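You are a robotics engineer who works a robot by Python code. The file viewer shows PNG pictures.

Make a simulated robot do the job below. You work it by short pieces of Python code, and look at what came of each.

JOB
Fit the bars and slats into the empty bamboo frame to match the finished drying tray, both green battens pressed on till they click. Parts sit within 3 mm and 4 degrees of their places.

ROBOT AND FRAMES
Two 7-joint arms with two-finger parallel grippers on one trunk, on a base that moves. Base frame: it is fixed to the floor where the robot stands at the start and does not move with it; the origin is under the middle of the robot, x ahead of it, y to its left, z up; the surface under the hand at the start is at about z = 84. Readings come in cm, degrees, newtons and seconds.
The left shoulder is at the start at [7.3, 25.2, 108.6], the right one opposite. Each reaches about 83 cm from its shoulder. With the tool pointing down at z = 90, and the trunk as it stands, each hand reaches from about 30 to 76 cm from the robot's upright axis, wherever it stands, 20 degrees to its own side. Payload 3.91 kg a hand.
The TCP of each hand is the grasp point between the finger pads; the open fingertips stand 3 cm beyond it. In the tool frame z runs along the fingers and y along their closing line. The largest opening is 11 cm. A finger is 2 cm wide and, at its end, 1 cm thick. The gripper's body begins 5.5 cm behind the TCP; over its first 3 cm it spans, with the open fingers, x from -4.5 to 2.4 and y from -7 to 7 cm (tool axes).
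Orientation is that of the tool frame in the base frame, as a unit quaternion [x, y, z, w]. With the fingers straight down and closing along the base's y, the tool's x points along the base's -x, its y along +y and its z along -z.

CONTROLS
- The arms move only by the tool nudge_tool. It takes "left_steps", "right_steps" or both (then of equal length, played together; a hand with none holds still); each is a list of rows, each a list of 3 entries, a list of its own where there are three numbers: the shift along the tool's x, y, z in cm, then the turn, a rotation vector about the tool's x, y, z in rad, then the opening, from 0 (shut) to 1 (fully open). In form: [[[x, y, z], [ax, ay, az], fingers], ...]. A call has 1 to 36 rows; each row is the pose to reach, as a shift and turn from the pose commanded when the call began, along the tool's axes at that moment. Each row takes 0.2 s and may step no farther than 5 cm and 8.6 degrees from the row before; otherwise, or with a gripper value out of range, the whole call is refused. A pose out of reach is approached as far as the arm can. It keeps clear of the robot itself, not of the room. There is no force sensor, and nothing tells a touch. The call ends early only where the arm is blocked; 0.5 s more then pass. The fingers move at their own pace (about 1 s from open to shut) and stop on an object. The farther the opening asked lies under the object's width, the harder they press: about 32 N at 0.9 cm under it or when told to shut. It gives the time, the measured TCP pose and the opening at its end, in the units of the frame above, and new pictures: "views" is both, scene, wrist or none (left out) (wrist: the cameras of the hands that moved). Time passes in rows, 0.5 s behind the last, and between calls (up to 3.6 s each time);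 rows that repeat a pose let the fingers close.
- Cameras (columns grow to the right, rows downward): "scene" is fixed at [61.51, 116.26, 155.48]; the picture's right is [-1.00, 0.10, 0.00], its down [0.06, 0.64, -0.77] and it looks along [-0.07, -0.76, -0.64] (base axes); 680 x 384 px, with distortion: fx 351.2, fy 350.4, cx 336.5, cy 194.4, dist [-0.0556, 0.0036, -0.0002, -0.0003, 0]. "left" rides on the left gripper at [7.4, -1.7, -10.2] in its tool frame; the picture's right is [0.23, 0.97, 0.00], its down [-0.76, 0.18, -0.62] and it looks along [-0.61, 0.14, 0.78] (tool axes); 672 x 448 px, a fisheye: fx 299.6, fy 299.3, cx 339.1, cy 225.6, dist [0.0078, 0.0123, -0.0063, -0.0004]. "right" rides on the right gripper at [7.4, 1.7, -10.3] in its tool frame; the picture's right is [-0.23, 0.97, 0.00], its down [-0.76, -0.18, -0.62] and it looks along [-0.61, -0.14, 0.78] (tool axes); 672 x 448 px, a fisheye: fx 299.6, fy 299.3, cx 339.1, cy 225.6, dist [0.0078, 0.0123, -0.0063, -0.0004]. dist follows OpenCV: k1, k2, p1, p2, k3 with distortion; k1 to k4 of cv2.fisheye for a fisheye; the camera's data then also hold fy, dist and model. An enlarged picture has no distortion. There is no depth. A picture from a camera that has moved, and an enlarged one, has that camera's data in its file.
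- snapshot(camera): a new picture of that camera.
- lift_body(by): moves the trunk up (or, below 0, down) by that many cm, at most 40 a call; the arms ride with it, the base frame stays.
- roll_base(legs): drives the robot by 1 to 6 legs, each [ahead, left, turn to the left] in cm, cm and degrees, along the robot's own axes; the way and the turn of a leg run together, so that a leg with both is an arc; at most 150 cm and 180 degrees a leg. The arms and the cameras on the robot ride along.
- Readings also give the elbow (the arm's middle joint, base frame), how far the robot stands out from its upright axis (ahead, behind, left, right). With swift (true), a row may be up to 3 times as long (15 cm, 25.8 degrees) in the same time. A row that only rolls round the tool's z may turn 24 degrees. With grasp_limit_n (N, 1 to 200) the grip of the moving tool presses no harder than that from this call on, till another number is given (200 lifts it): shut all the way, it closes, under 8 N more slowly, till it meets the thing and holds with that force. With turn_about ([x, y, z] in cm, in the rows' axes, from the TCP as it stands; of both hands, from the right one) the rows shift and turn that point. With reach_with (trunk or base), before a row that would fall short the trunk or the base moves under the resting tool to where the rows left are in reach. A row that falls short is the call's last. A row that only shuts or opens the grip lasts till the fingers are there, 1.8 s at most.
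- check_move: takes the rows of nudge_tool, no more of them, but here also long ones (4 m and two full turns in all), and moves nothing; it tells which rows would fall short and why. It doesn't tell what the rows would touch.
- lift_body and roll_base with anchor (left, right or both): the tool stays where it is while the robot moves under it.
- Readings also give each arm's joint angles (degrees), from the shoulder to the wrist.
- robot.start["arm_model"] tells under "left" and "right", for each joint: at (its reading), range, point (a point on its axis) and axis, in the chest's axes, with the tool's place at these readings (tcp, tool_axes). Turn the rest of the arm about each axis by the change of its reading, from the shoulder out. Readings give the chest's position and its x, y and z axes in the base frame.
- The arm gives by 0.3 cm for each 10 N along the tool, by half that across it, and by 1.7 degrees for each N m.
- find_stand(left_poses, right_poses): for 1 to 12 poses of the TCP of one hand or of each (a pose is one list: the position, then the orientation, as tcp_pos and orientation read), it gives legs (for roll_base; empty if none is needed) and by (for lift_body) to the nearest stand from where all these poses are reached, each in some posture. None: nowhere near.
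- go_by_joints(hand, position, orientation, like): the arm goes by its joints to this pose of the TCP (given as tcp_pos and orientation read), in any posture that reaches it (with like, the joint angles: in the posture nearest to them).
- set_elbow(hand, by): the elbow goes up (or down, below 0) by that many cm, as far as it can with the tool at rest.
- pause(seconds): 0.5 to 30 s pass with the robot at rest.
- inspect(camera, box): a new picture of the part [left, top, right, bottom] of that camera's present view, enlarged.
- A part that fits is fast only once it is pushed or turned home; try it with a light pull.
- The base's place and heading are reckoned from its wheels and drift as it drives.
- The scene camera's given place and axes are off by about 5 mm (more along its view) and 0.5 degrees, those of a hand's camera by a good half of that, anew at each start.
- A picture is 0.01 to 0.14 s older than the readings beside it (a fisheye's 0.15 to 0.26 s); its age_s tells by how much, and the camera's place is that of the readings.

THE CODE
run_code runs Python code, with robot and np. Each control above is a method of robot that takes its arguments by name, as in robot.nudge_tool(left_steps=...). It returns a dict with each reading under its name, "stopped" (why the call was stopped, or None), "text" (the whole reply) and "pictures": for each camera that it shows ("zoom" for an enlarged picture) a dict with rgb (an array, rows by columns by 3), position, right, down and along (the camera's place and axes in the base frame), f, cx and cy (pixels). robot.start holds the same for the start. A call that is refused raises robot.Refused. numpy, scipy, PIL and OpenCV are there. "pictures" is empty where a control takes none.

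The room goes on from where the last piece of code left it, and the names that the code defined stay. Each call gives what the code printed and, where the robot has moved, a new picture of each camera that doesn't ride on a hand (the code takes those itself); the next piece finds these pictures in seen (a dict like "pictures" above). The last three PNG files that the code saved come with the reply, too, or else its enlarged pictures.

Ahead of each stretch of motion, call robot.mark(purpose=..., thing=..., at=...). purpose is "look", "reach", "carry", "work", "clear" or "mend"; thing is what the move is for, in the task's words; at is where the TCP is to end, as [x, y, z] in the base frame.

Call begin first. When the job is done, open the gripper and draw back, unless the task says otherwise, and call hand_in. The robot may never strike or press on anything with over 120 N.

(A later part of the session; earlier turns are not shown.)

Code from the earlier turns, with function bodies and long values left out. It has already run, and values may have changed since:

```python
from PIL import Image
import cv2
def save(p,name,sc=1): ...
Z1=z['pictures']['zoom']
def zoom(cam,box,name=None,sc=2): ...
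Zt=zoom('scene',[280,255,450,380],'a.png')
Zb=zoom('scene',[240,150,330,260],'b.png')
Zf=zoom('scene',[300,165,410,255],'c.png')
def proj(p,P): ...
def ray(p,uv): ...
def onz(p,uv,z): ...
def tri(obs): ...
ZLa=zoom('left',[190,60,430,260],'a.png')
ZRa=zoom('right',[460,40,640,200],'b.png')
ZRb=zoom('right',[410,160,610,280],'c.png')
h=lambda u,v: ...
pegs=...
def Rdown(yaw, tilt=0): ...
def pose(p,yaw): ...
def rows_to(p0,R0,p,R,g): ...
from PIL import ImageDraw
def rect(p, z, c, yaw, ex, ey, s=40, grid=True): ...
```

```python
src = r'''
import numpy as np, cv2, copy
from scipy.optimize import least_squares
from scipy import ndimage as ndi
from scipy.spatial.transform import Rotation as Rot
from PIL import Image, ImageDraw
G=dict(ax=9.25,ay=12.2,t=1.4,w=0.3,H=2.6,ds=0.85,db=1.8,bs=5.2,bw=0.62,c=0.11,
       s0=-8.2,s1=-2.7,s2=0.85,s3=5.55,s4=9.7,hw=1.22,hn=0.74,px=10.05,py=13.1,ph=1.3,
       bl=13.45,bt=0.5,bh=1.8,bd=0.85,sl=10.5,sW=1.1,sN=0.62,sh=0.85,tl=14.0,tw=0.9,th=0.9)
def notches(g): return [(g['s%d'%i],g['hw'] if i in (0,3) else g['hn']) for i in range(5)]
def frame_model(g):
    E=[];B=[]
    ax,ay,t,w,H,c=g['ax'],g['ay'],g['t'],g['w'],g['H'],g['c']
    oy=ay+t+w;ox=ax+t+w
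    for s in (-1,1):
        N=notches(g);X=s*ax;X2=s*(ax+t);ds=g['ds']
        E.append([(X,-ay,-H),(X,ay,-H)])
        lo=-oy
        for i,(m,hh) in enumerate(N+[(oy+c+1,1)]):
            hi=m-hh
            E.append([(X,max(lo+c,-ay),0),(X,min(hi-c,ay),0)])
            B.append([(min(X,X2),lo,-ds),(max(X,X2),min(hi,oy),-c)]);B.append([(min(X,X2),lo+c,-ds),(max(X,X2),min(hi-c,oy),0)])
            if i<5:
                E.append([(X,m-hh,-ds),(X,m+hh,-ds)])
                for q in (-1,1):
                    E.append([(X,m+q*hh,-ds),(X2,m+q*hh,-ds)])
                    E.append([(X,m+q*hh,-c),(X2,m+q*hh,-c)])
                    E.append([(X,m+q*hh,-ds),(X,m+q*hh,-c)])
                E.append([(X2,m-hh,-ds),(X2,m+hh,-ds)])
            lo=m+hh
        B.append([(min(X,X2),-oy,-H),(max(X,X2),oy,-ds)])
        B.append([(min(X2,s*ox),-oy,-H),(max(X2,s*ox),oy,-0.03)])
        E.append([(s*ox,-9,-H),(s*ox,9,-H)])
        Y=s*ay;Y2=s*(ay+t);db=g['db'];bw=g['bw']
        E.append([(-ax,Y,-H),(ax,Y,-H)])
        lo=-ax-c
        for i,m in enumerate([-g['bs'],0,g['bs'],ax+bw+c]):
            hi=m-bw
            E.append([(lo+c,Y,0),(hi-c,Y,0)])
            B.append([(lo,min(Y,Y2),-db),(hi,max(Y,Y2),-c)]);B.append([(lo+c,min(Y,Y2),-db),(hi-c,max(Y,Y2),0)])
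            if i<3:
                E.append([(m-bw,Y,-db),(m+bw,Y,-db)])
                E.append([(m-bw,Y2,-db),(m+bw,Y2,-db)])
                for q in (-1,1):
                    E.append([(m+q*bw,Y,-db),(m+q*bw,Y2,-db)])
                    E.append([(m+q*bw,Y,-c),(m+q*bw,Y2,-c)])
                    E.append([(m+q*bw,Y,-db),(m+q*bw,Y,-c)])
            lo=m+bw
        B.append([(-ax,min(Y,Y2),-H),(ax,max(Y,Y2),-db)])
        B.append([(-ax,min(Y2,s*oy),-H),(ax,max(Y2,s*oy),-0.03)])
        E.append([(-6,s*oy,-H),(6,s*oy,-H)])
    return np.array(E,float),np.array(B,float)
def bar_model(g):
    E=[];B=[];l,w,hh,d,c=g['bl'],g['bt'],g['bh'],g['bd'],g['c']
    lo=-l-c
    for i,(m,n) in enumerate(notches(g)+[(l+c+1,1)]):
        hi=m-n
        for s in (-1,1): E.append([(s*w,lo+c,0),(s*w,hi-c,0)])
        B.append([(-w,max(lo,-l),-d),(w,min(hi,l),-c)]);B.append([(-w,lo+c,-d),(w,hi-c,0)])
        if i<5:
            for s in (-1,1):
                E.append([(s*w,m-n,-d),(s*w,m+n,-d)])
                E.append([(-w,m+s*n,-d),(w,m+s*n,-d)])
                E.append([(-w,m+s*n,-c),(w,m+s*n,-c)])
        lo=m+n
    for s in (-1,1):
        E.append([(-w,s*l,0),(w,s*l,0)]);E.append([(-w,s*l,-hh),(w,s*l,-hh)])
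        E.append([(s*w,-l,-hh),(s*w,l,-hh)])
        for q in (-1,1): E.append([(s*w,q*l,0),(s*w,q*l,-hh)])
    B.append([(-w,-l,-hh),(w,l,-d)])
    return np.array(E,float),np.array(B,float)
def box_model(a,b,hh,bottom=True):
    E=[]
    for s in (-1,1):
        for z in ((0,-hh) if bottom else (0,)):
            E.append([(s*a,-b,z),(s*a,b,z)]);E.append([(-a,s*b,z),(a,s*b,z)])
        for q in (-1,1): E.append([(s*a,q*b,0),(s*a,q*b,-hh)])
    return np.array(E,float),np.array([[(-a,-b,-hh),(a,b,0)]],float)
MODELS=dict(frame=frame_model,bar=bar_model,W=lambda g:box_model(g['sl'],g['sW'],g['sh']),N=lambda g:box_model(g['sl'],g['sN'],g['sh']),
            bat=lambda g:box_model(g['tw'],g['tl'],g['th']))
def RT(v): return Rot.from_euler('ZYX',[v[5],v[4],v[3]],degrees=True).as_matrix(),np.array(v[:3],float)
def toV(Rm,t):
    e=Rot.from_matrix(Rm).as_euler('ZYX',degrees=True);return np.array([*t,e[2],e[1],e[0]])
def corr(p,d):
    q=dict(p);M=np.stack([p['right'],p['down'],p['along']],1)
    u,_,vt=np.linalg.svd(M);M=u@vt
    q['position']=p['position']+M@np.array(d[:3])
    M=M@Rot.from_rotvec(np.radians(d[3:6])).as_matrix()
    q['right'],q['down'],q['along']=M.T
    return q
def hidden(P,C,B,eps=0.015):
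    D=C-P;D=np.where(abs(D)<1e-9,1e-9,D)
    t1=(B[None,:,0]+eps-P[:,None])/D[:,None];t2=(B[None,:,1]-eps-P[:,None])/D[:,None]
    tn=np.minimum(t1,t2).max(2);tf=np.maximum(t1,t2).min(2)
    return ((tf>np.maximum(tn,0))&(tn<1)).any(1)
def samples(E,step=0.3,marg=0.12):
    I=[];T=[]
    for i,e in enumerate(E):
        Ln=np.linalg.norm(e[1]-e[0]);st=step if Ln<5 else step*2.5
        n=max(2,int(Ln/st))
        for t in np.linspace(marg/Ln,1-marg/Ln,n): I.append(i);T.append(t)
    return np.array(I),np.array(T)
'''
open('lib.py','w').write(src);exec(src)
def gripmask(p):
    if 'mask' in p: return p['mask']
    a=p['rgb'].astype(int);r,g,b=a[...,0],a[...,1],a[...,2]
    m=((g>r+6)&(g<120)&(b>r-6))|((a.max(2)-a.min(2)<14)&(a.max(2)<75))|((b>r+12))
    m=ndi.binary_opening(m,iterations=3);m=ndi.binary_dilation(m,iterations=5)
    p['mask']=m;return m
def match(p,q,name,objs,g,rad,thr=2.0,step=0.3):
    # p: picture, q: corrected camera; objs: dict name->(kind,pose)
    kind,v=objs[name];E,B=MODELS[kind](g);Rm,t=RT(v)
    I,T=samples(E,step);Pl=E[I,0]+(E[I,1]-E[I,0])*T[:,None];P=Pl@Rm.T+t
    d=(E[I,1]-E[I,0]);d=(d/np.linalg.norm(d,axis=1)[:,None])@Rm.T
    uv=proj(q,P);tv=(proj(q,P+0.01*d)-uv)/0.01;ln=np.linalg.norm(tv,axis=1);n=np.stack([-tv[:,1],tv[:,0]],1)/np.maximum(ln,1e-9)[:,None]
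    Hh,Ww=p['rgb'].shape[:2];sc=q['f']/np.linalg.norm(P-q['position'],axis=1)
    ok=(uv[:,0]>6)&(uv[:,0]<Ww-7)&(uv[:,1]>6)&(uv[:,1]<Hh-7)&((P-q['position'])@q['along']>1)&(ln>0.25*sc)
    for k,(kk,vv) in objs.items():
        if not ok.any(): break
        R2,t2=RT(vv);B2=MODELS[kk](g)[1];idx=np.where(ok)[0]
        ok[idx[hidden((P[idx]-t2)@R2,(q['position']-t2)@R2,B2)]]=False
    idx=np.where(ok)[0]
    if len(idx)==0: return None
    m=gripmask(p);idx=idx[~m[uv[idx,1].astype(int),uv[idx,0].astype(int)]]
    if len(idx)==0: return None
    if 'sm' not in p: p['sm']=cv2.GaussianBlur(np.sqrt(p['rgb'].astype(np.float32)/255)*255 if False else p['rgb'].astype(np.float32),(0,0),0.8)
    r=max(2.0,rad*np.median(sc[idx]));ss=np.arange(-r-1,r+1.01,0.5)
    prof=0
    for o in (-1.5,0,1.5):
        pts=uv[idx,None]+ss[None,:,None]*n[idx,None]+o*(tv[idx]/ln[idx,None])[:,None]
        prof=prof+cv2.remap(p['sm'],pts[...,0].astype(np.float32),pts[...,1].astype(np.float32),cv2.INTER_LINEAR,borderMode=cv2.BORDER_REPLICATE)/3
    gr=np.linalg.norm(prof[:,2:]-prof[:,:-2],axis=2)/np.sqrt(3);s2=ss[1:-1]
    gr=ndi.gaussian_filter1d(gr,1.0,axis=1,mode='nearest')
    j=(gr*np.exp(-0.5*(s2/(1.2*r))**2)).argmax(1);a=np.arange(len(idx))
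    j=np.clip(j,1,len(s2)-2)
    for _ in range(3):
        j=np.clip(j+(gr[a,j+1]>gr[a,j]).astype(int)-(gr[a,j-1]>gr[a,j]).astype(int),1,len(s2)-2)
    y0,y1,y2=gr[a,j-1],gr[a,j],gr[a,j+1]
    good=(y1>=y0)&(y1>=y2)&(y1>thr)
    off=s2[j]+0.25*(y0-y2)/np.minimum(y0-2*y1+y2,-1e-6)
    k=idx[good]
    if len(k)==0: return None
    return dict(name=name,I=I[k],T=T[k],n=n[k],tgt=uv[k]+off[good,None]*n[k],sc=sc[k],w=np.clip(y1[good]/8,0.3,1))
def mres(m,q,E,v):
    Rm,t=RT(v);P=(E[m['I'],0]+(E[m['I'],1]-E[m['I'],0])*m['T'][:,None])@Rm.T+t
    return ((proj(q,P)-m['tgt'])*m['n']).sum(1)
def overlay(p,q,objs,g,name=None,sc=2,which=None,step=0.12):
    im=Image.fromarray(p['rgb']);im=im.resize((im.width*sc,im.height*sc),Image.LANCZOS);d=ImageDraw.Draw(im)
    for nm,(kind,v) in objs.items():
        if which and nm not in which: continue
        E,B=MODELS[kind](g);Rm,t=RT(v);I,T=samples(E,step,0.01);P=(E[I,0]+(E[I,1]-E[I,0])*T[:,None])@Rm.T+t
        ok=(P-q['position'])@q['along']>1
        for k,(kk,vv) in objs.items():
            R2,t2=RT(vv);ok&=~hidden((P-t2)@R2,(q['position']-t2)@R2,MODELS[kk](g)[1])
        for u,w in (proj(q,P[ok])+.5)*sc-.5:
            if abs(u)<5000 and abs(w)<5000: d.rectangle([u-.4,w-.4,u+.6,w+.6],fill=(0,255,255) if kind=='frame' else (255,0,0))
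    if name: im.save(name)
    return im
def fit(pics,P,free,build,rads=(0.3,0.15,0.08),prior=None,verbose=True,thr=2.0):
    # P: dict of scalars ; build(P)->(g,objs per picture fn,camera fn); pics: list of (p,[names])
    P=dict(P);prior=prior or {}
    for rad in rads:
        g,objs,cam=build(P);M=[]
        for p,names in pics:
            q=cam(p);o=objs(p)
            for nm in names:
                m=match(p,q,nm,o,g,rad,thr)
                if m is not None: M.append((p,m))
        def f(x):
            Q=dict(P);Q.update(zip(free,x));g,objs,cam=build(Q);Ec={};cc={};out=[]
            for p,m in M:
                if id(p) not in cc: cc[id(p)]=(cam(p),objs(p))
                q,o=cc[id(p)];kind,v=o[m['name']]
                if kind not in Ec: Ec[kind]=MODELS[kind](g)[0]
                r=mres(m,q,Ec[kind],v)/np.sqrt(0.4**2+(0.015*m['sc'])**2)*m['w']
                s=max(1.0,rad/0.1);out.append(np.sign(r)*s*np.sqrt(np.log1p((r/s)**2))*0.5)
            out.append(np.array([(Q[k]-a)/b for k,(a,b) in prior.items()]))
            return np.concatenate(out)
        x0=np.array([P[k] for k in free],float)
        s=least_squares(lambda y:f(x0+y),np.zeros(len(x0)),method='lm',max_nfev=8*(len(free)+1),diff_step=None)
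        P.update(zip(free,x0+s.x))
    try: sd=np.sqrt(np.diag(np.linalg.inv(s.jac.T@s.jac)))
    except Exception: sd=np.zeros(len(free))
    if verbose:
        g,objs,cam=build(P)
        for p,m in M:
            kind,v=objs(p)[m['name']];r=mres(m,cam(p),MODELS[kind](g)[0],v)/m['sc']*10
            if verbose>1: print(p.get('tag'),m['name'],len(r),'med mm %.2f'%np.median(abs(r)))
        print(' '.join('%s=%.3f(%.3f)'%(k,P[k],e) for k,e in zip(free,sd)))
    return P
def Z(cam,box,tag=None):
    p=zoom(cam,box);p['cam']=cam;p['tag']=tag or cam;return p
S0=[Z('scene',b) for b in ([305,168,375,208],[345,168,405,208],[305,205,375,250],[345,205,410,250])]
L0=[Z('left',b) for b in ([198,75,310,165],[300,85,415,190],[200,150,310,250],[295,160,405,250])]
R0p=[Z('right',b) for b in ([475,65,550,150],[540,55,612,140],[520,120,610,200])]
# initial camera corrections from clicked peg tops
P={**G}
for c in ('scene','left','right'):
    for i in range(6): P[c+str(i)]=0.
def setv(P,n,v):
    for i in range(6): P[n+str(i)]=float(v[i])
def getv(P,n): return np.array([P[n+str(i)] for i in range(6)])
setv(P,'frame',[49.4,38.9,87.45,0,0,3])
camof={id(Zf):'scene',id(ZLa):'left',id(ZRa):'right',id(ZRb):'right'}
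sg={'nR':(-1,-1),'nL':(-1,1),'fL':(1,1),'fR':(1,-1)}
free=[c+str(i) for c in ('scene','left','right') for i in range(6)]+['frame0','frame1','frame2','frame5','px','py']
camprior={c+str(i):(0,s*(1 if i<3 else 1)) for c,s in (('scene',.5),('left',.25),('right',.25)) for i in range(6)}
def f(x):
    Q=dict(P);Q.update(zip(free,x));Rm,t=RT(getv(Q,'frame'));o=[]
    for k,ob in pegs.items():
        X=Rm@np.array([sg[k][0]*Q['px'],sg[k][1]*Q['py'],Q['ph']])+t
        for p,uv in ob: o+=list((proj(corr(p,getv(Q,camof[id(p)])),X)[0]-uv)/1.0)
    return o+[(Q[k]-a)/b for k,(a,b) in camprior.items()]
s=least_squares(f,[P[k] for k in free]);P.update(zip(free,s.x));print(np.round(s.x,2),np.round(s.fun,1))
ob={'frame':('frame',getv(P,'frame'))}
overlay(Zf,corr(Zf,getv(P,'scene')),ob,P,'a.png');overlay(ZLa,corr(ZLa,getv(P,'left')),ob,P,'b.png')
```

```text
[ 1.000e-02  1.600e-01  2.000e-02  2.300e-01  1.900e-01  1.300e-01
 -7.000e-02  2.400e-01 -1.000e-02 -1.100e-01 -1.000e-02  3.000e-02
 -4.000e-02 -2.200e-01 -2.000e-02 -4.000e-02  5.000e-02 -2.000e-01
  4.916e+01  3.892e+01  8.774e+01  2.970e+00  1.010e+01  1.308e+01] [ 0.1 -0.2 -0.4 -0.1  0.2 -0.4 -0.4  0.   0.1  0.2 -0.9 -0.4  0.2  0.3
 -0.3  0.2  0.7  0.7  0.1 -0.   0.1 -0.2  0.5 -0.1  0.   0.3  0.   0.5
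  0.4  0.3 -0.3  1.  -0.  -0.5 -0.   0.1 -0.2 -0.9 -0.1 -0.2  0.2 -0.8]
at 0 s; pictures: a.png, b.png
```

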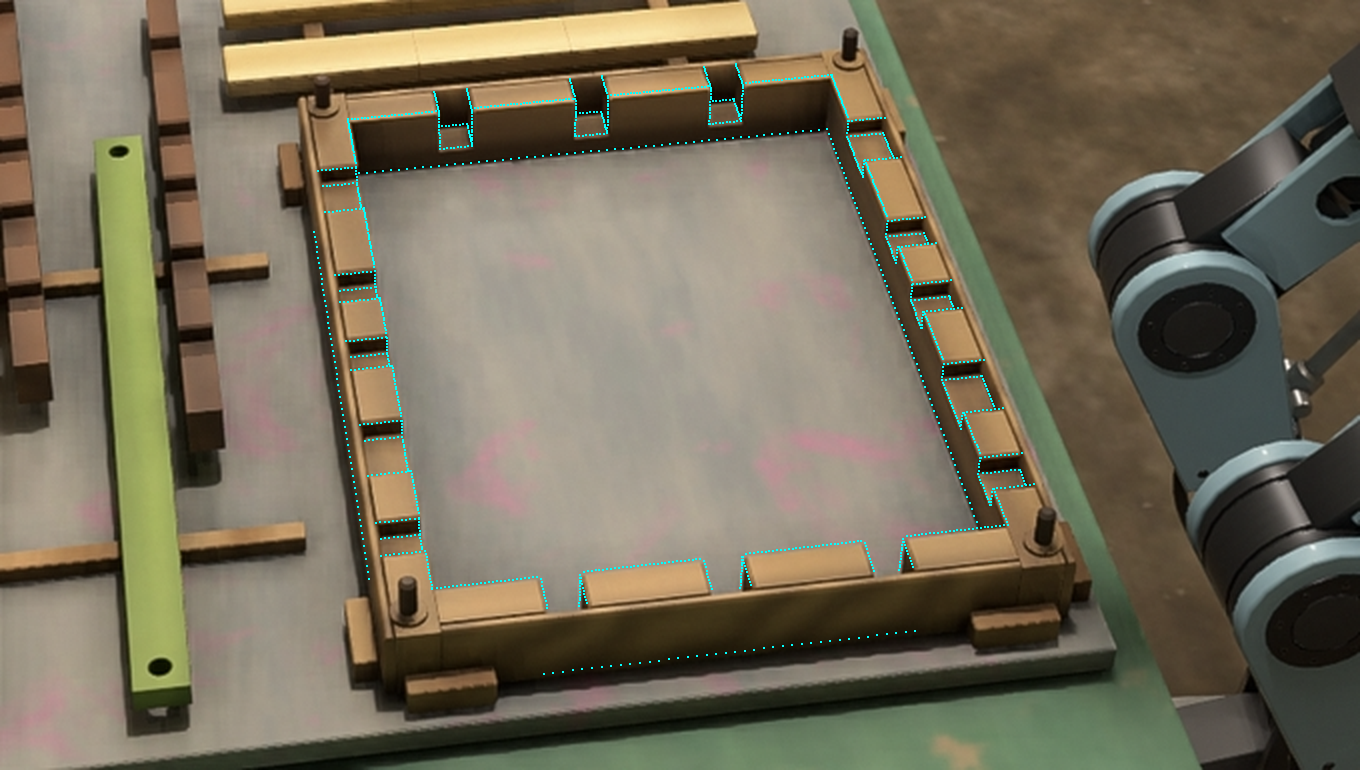

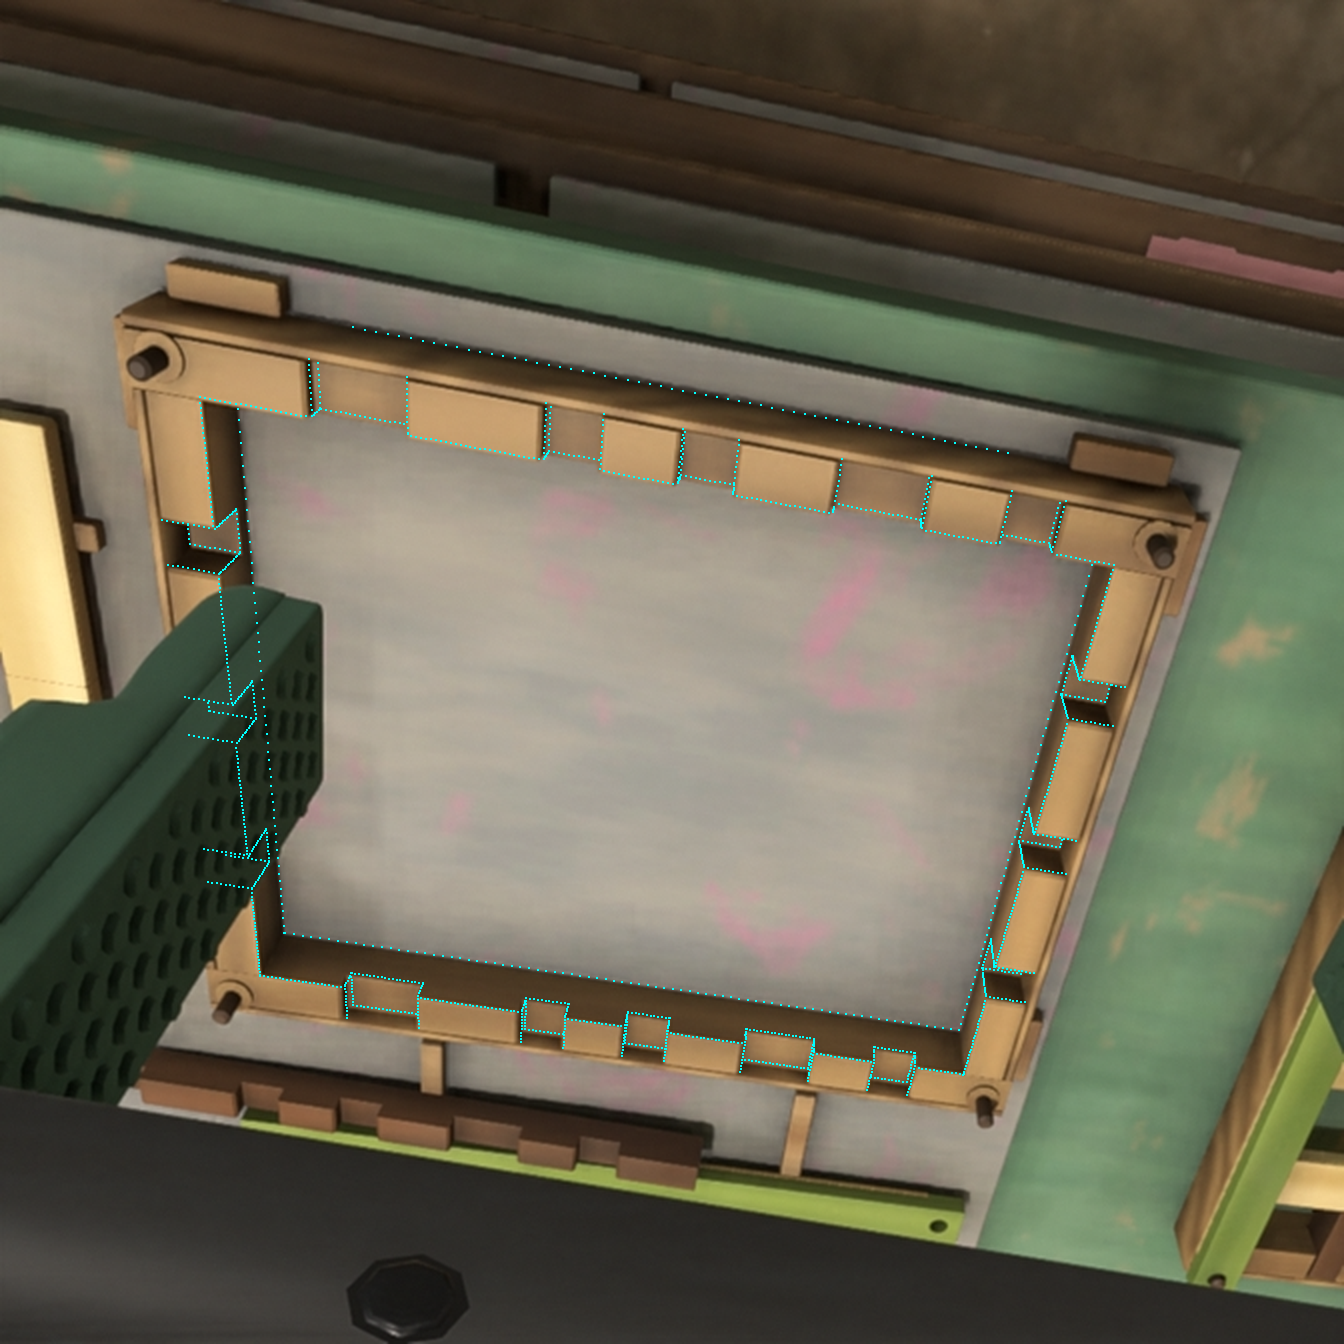

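```python
import time
P['ph']=1.45;P['frame2']=87.58
def build0(Q):
    o={n:(k,getv(Q,n)) for n,k in KIND.items()}
    return Q,(lambda p:o),(lambda p:corr(p,getv(Q,p['cam'])))
KIND={'frame':'frame'}
camfree=[c+str(i) for c in ('scene','left','right') for i in range(6)]
pics=[(p,['frame']) for p in S0+L0+R0p]
t0=time.time()
P=fit(pics,P,camfree+['frame0','frame1','frame2','frame5'],build0,rads=(0.25,),prior=camprior)
geo=['ax','ay','t','w','H','ds','db','bs','bw','s0','s1','s2','s3','s4','hw','hn']
P=fit(pics,P,camfree+['frame0','frame1','frame2','frame5']+geo,build0,rads=(0.15,0.08,0.06),prior=camprior,verbose=2)
print(time.time()-t0)
g,ob,cam=build0(P)
overlay(L0[1],cam(L0[1]),ob(0),P,'a.png');overlay(S0[0],cam(S0[0]),ob(0),P,'b.png')
```

```text
scene0=-0.157(0.273) scene1=0.116(0.176) scene2=-0.255(0.176) scene3=0.248(0.024) scene4=0.176(0.112) scene5=0.006(0.095) left0=-0.060(0.168) left1=0.258(0.169) left2=0.072(0.168) left3=-0.131(0.038) left4=-0.074(0.097) left5=-0.114(0.113) right0=-0.128(0.168) right1=-0.294(0.177) right2=-0.076(0.174) right3=-0.270(0.033) right4=0.087(0.093) right5=-0.188(0.113) frame0=49.302(0.168) frame1=38.895(0.173) frame2=87.726(0.168) frame5=3.044(0.142)
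scene frame 245 med mm 0.06
scene frame 222 med mm 0.05
scene frame 135 med mm 0.09
scene frame 142 med mm 0.05
left frame 112 med mm 0.08
left frame 164 med mm 0.05
left frame 147 med mm 0.04
left frame 207 med mm 0.04
right frame 135 med mm 0.08
right frame 247 med mm 0.12
right frame 280 med mm 0.10
scene0=0.048(0.290) scene1=0.356(0.248) scene2=0.026(0.408) scene3=0.402(0.037) scene4=0.151(0.111) scene5=0.086(0.095) left0=-0.049(0.172) left1=0.436(0.172) left2=-0.028(0.169) left3=0.067(0.057) left4=0.013(0.096) left5=0.052(0.114) right0=-0.150(0.211) right1=-0.367(0.177) right2=-0.009(0.174) right3=-0.192(0.036) right4=0.254(0.094) right5=-0.096(0.113) frame0=49.174(0.187) frame1=38.989(0.175) frame2=87.836(0.261) frame5=2.946(0.143) ax=9.196(0.042) ay=12.194(0.056) t=1.388(0.009) w=0.394(0.010) H=2.566(0.013) ds=0.695(0.007) db=1.796(0.011) bs=5.196(0.024) bw=0.665(0.004) s0=-8.289(0.038) s1=-2.791(0.014) s2=0.806(0.007) s3=5.502(0.026) s4=9.700(0.045) hw=1.267(0.007) hn=0.764(0.005)
11.102810144424438
at 0 s; pictures: a.png, b.png
```

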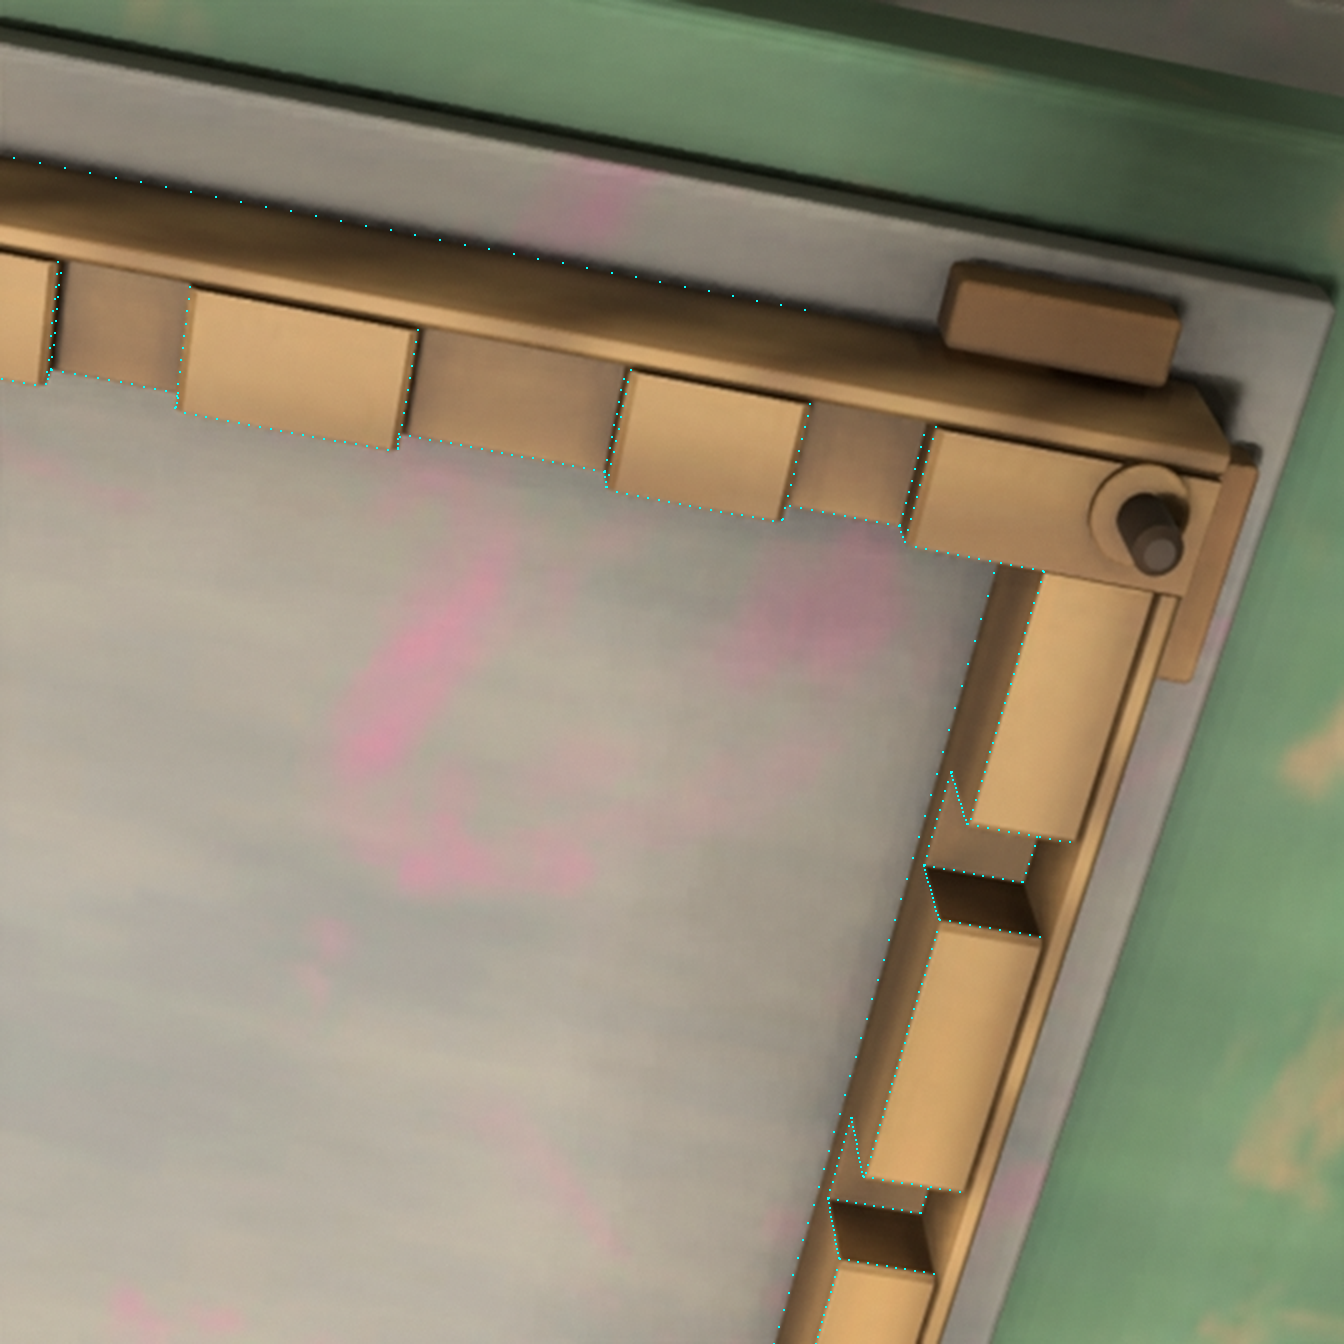

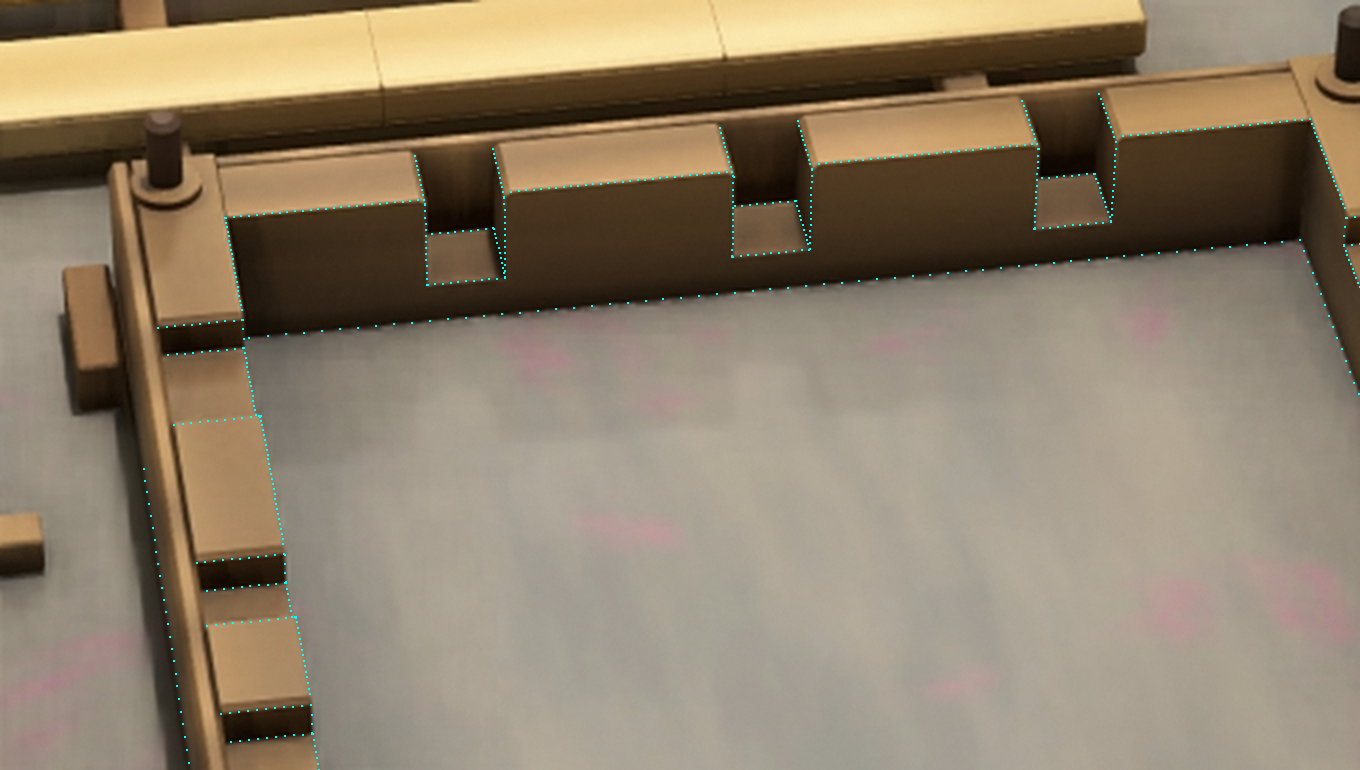

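```python
P.update(ax=9.2,ay=12.2,t=1.4,w=0.4,H=2.58,ds=0.7,db=1.8,bs=5.2,bw=0.665,s0=-8.3,s1=-2.8,s2=0.8,s3=5.5,s4=9.7,hw=1.267,hn=0.765,px=10.1,py=13.1,bd=0.7,bt=0.6,bl=13.5)
g,ob,cam=build0(P)
for p,c in ((Zf,'scene'),(Zb,'scene'),(Zt,'scene'),(Z1,'scene'),(ZLa,'left'),(ZRa,'right'),(ZRb,'right')): p['cam']=c;p['tag']=c
Sb=[Z('scene',b) for b in ([245,152,312,200],[245,185,312,225],[243,215,310,256],[295,140,368,180])]
Rs=[Z('right',b) for b in ([345,90,480,170],[355,150,480,230],[415,190,510,265],[520,175,605,250])]
Ls=[Z('left',b) for b in ([95,95,205,215],[185,215,290,275],[270,220,375,275])]
Zs=Z('right',[340,85,490,235]);Zs2=Z('scene',[292,135,372,182]);Zb2=Z('scene',[262,150,312,222])
def T(*ob): 
    X,e=tri([(cam(p),h(*uv)) for p,uv in ob]);return X
zm=P['frame2']-2.58
print('mat',zm)
def loc(X): Rm,t=RT(getv(P,'frame'));return (np.array(X)-t)@Rm
sl=[((120,412),(189,396),(321,1239),(372,1228)),((300,363),(422,329),(464,1208),(556,1189)),((541,294),(615,274),(654,1166),(707,1156)),((746,238),(820,217),(811,1133),(865,1123)),((943,194),(1076,158),(963,1107),None)]
print(T((Zs,(189,396)),(Zs2,(1064,143))),T((Zs,(372,1228)),(Zs2,(146,221))))
zs=86.6
for i,c in enumerate(sl):
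    X=[onz(cam(Zs),h(*u),zs) for u in c if u is not None]
    ctr=(X[1]+X[2])/2;d=X[2]-X[0];print(i,ctr.round(2),np.linalg.norm(d).round(2),np.linalg.norm(X[1]-X[0]).round(2),np.degrees(np.arctan2(d[1],d[0])).round(2))
    n='sl%d_'%i;KIND[n]='W' if i in (1,4) else 'N';setv(P,n,[*ctr,0,0,np.degrees(np.arctan2(d[1],d[0]))])
def from_ends(n,kind,A,B):
    d=B-A;ctr=(A+B)/2;KIND[n]=kind
    setv(P,n,[*ctr,np.degrees(np.arcsin(d[2]/np.linalg.norm(d))),0,np.degrees(np.arctan2(-d[0],d[1]))]);print(n,getv(P,n).round(2),np.linalg.norm(d).round(2))
q=cam(Zb)
from_ends('bar1_','bar',onz(q,h(744,92),zm+1.8),onz(q,h(780,442),zm+3.0))
from_ends('bar2_','bar',onz(q,h(609,64),zm+1.8),onz(q,h(640,402),zm+2.75))
from_ends('bar3_','bar',onz(q,h(486,227),zm+2.6),onz(q,h(472,668),zm+2.6))
from_ends('bat1_','bat',onz(q,h(711,229),zm+1.6),onz(q,h(744,650),zm+1.6))
from_ends('bat2_','bat',onz(q,h(566,243),zm+1.6),onz(q,h(568,671),zm+1.6))
g,ob,cam=build0(P)
overlay(Zb,cam(Zb),ob(0),P,'a.png');overlay(ZRb,cam(ZRb),ob(0),P,'b.png')
```

```text
mat 85.25635660652244
[43.2513844   5.57551322 86.84599209] [64.10008923  6.57104307 86.69642682]
0 [53.77  5.45 86.6 ] 20.96 1.34 2.88
1 [53.56  9.45 86.6 ] 20.93 2.32 3.03
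2 [53.34 13.55 86.6 ] 20.92 1.36 3.18
3 [53.19 17.24 86.6 ] 20.91 1.32 3.09
4 [53.21 21.24 86.6 ] 20.91 2.31 3.13
bar1_ [65.37 29.75 87.66  2.55  0.    2.91] 26.97
bar2_ [71.58 26.54 87.53  2.03  0.    4.98] 26.88
bar3_ [76.93 40.52 87.86  0.    0.    3.14] 26.88
bat1_ [66.97 40.02 86.86  0.    0.    2.93] 26.2
bat2_ [73.52 40.43 86.86  0.    0.    2.97] 26.21
at 0 s; pictures: a.png, b.png
```

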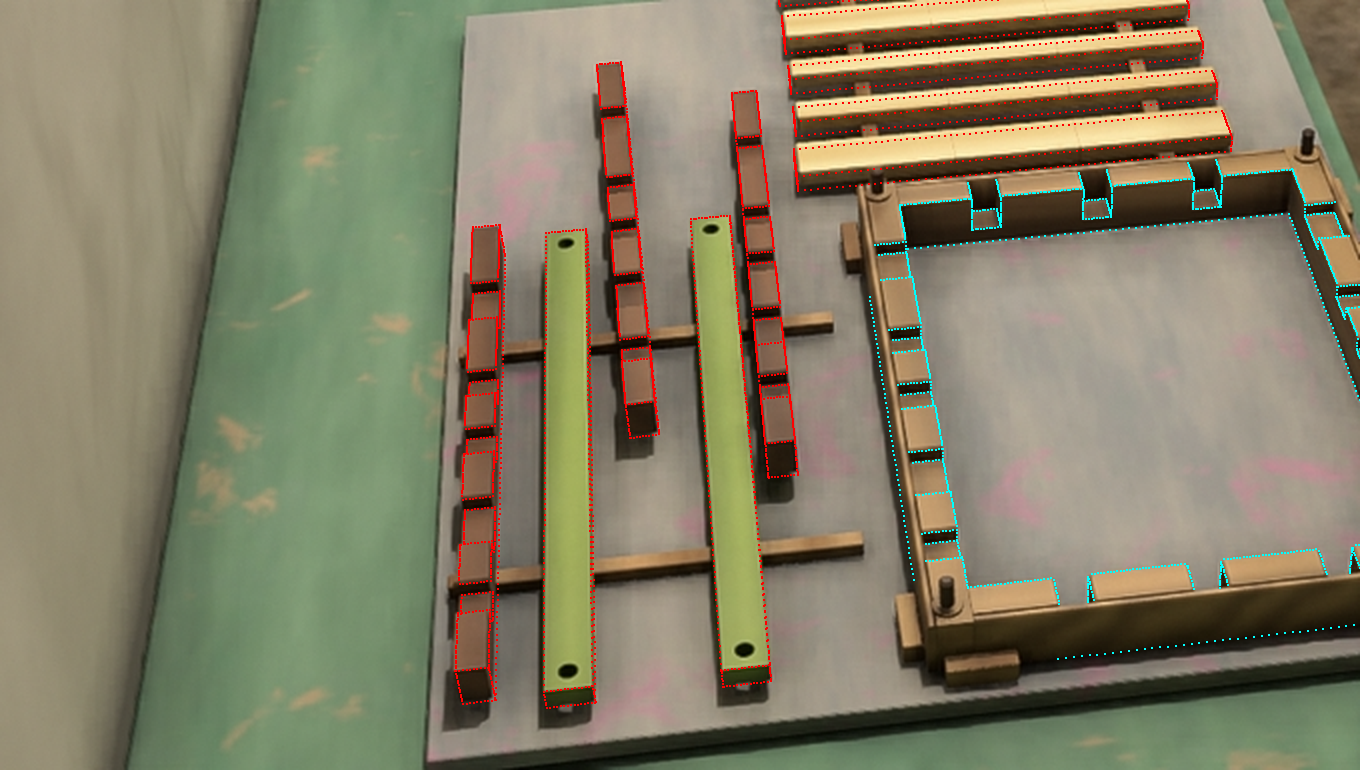

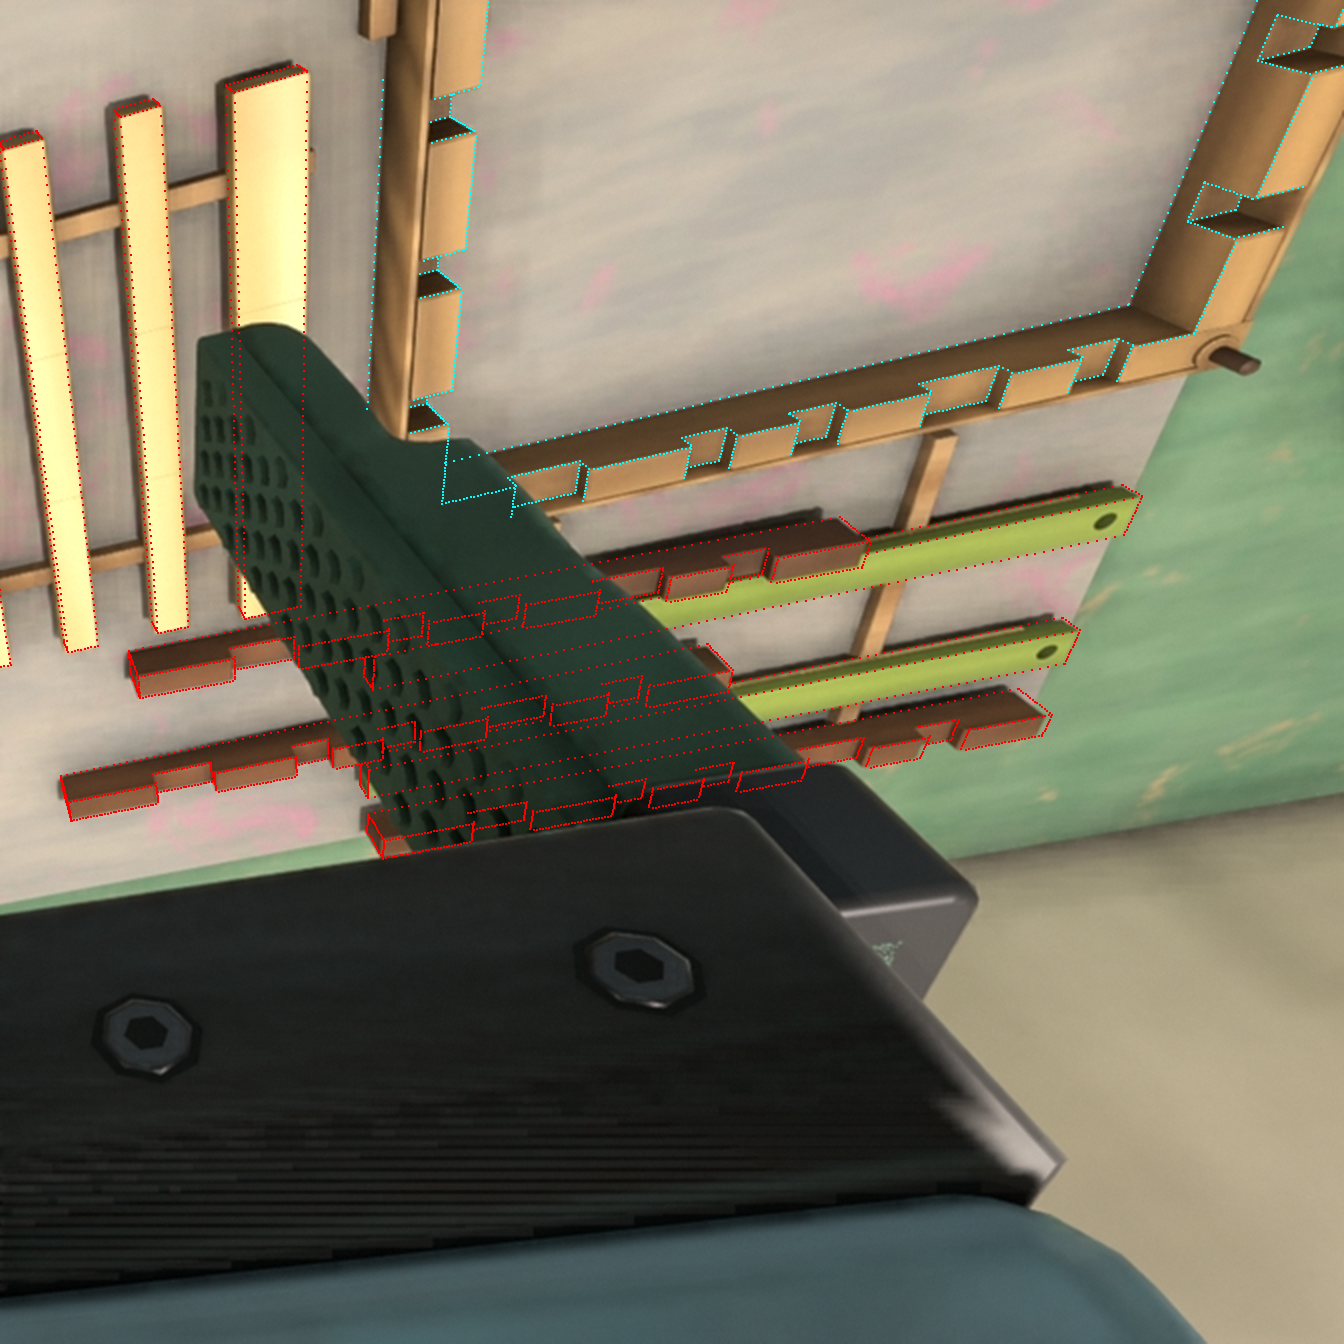

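```python
for i in range(5): P['sl%d_2'%i]=86.75
P['sh']=0.7;P['sW']=1.18;P['sN']=0.68;P['bh']=1.7;P['bt']=0.55;P['th']=0.8
bars=['bar1_','bar2_','bar3_'];bats=['bat1_','bat2_'];sls=['sl%d_'%i for i in range(5)]
pics=[(p,bars+bats) for p in Sb[:3]+[Zb2]+Rs[2:]+Ls[1:]]
fr=[n+str(i) for n in bars+bats for i in (0,1,2,3,5)]
P=fit(pics,P,fr,build0,rads=(0.15,),verbose=0)
P=fit(pics,P,fr+['bl','bt','bh','bd','tl','tw','th'],build0,rads=(0.1,0.06),verbose=2)
pics=[(p,sls) for p in [Sb[3],Zs2,Zs]+Rs[:2]+Ls[:1]]
fr=[n+str(i) for n in sls for i in (0,1,2,5)]
P=fit(pics,P,fr+['sl','sW','sN','sh'],build0,rads=(0.15,0.1,0.06),verbose=1)
g,ob,cam=build0(P)
overlay(Sb[2],cam(Sb[2]),ob(0),P,'a.png');overlay(Rs[0],cam(Rs[0]),ob(0),P,'b.png');overlay(Rs[3],cam(Rs[3]),ob(0),P,'c.png')
```

```text
scene bar1_ 166 med mm 0.07
scene bar2_ 187 med mm 0.17
scene bar3_ 66 med mm 0.06
scene bat1_ 41 med mm 0.10
scene bat2_ 34 med mm 0.06
scene bar1_ 130 med mm 0.07
scene bar2_ 107 med mm 0.10
scene bar3_ 144 med mm 0.08
scene bat1_ 62 med mm 0.07
scene bat2_ 50 med mm 0.02
scene bar1_ 8 med mm 0.08
scene bar3_ 102 med mm 0.08
scene bat1_ 57 med mm 0.11
scene bat2_ 57 med mm 0.05
scene bar1_ 221 med mm 0.08
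scene bar2_ 241 med mm 0.21
scene bar3_ 138 med mm 0.09
scene bat1_ 64 med mm 0.06
scene bat2_ 76 med mm 0.08
right bar1_ 58 med mm 0.12
right bar2_ 116 med mm 0.07
right bar3_ 17 med mm 0.14
right bat2_ 6 med mm 0.13
right bar1_ 68 med mm 0.07
right bar2_ 9 med mm 0.05
right bar3_ 73 med mm 0.07
right bat1_ 55 med mm 0.10
right bat2_ 55 med mm 0.11
left bar1_ 141 med mm 0.04
left bat1_ 14 med mm 0.13
left bar1_ 59 med mm 0.04
left bat1_ 28 med mm 0.09
bar1_0=65.356(0.002) bar1_1=29.645(0.005) bar1_2=87.615(0.005) bar1_3=2.535(0.031) bar1_5=2.988(0.017) bar2_0=71.596(0.003) bar2_1=26.503(0.008) bar2_2=87.519(0.007) bar2_3=2.134(0.043) bar2_5=4.904(0.022) bar3_0=77.006(0.003) bar3_1=40.430(0.008) bar3_2=87.763(0.006) bar3_3=0.017(0.042) bar3_5=3.000(0.020) bat1_0=66.974(0.004) bat1_1=40.010(0.012) bat1_2=86.832(0.009) bat1_3=0.049(0.050) bat1_5=3.022(0.023) bat2_0=73.528(0.004) bat2_1=40.430(0.013) bat2_2=86.847(0.011) bat2_3=0.016(0.053) bat2_5=3.022(0.025) bl=13.482(0.007) bt=0.600(0.001) bh=1.746(0.014) bd=0.698(0.005) tl=13.985(0.009) tw=0.883(0.002) th=0.877(0.012)
sl0_0=53.686(0.008) sl0_1=5.414(0.003) sl0_2=86.814(0.005) sl0_5=2.930(0.026) sl1_0=53.476(0.006) sl1_1=9.403(0.003) sl1_2=86.817(0.005) sl1_5=2.954(0.027) sl2_0=53.270(0.007) sl2_1=13.485(0.003) sl2_2=86.813(0.005) sl2_5=2.932(0.028) sl3_0=53.082(0.007) sl3_1=17.173(0.003) sl3_2=86.814(0.005) sl3_5=2.916(0.027) sl4_0=53.108(0.006) sl4_1=21.148(0.004) sl4_2=86.804(0.005) sl4_5=2.899(0.036) sl=10.445(0.003) sW=1.155(0.002) sN=0.660(0.002) sh=0.788(0.006)
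at 0 s; pictures: a.png, b.png, c.png
```

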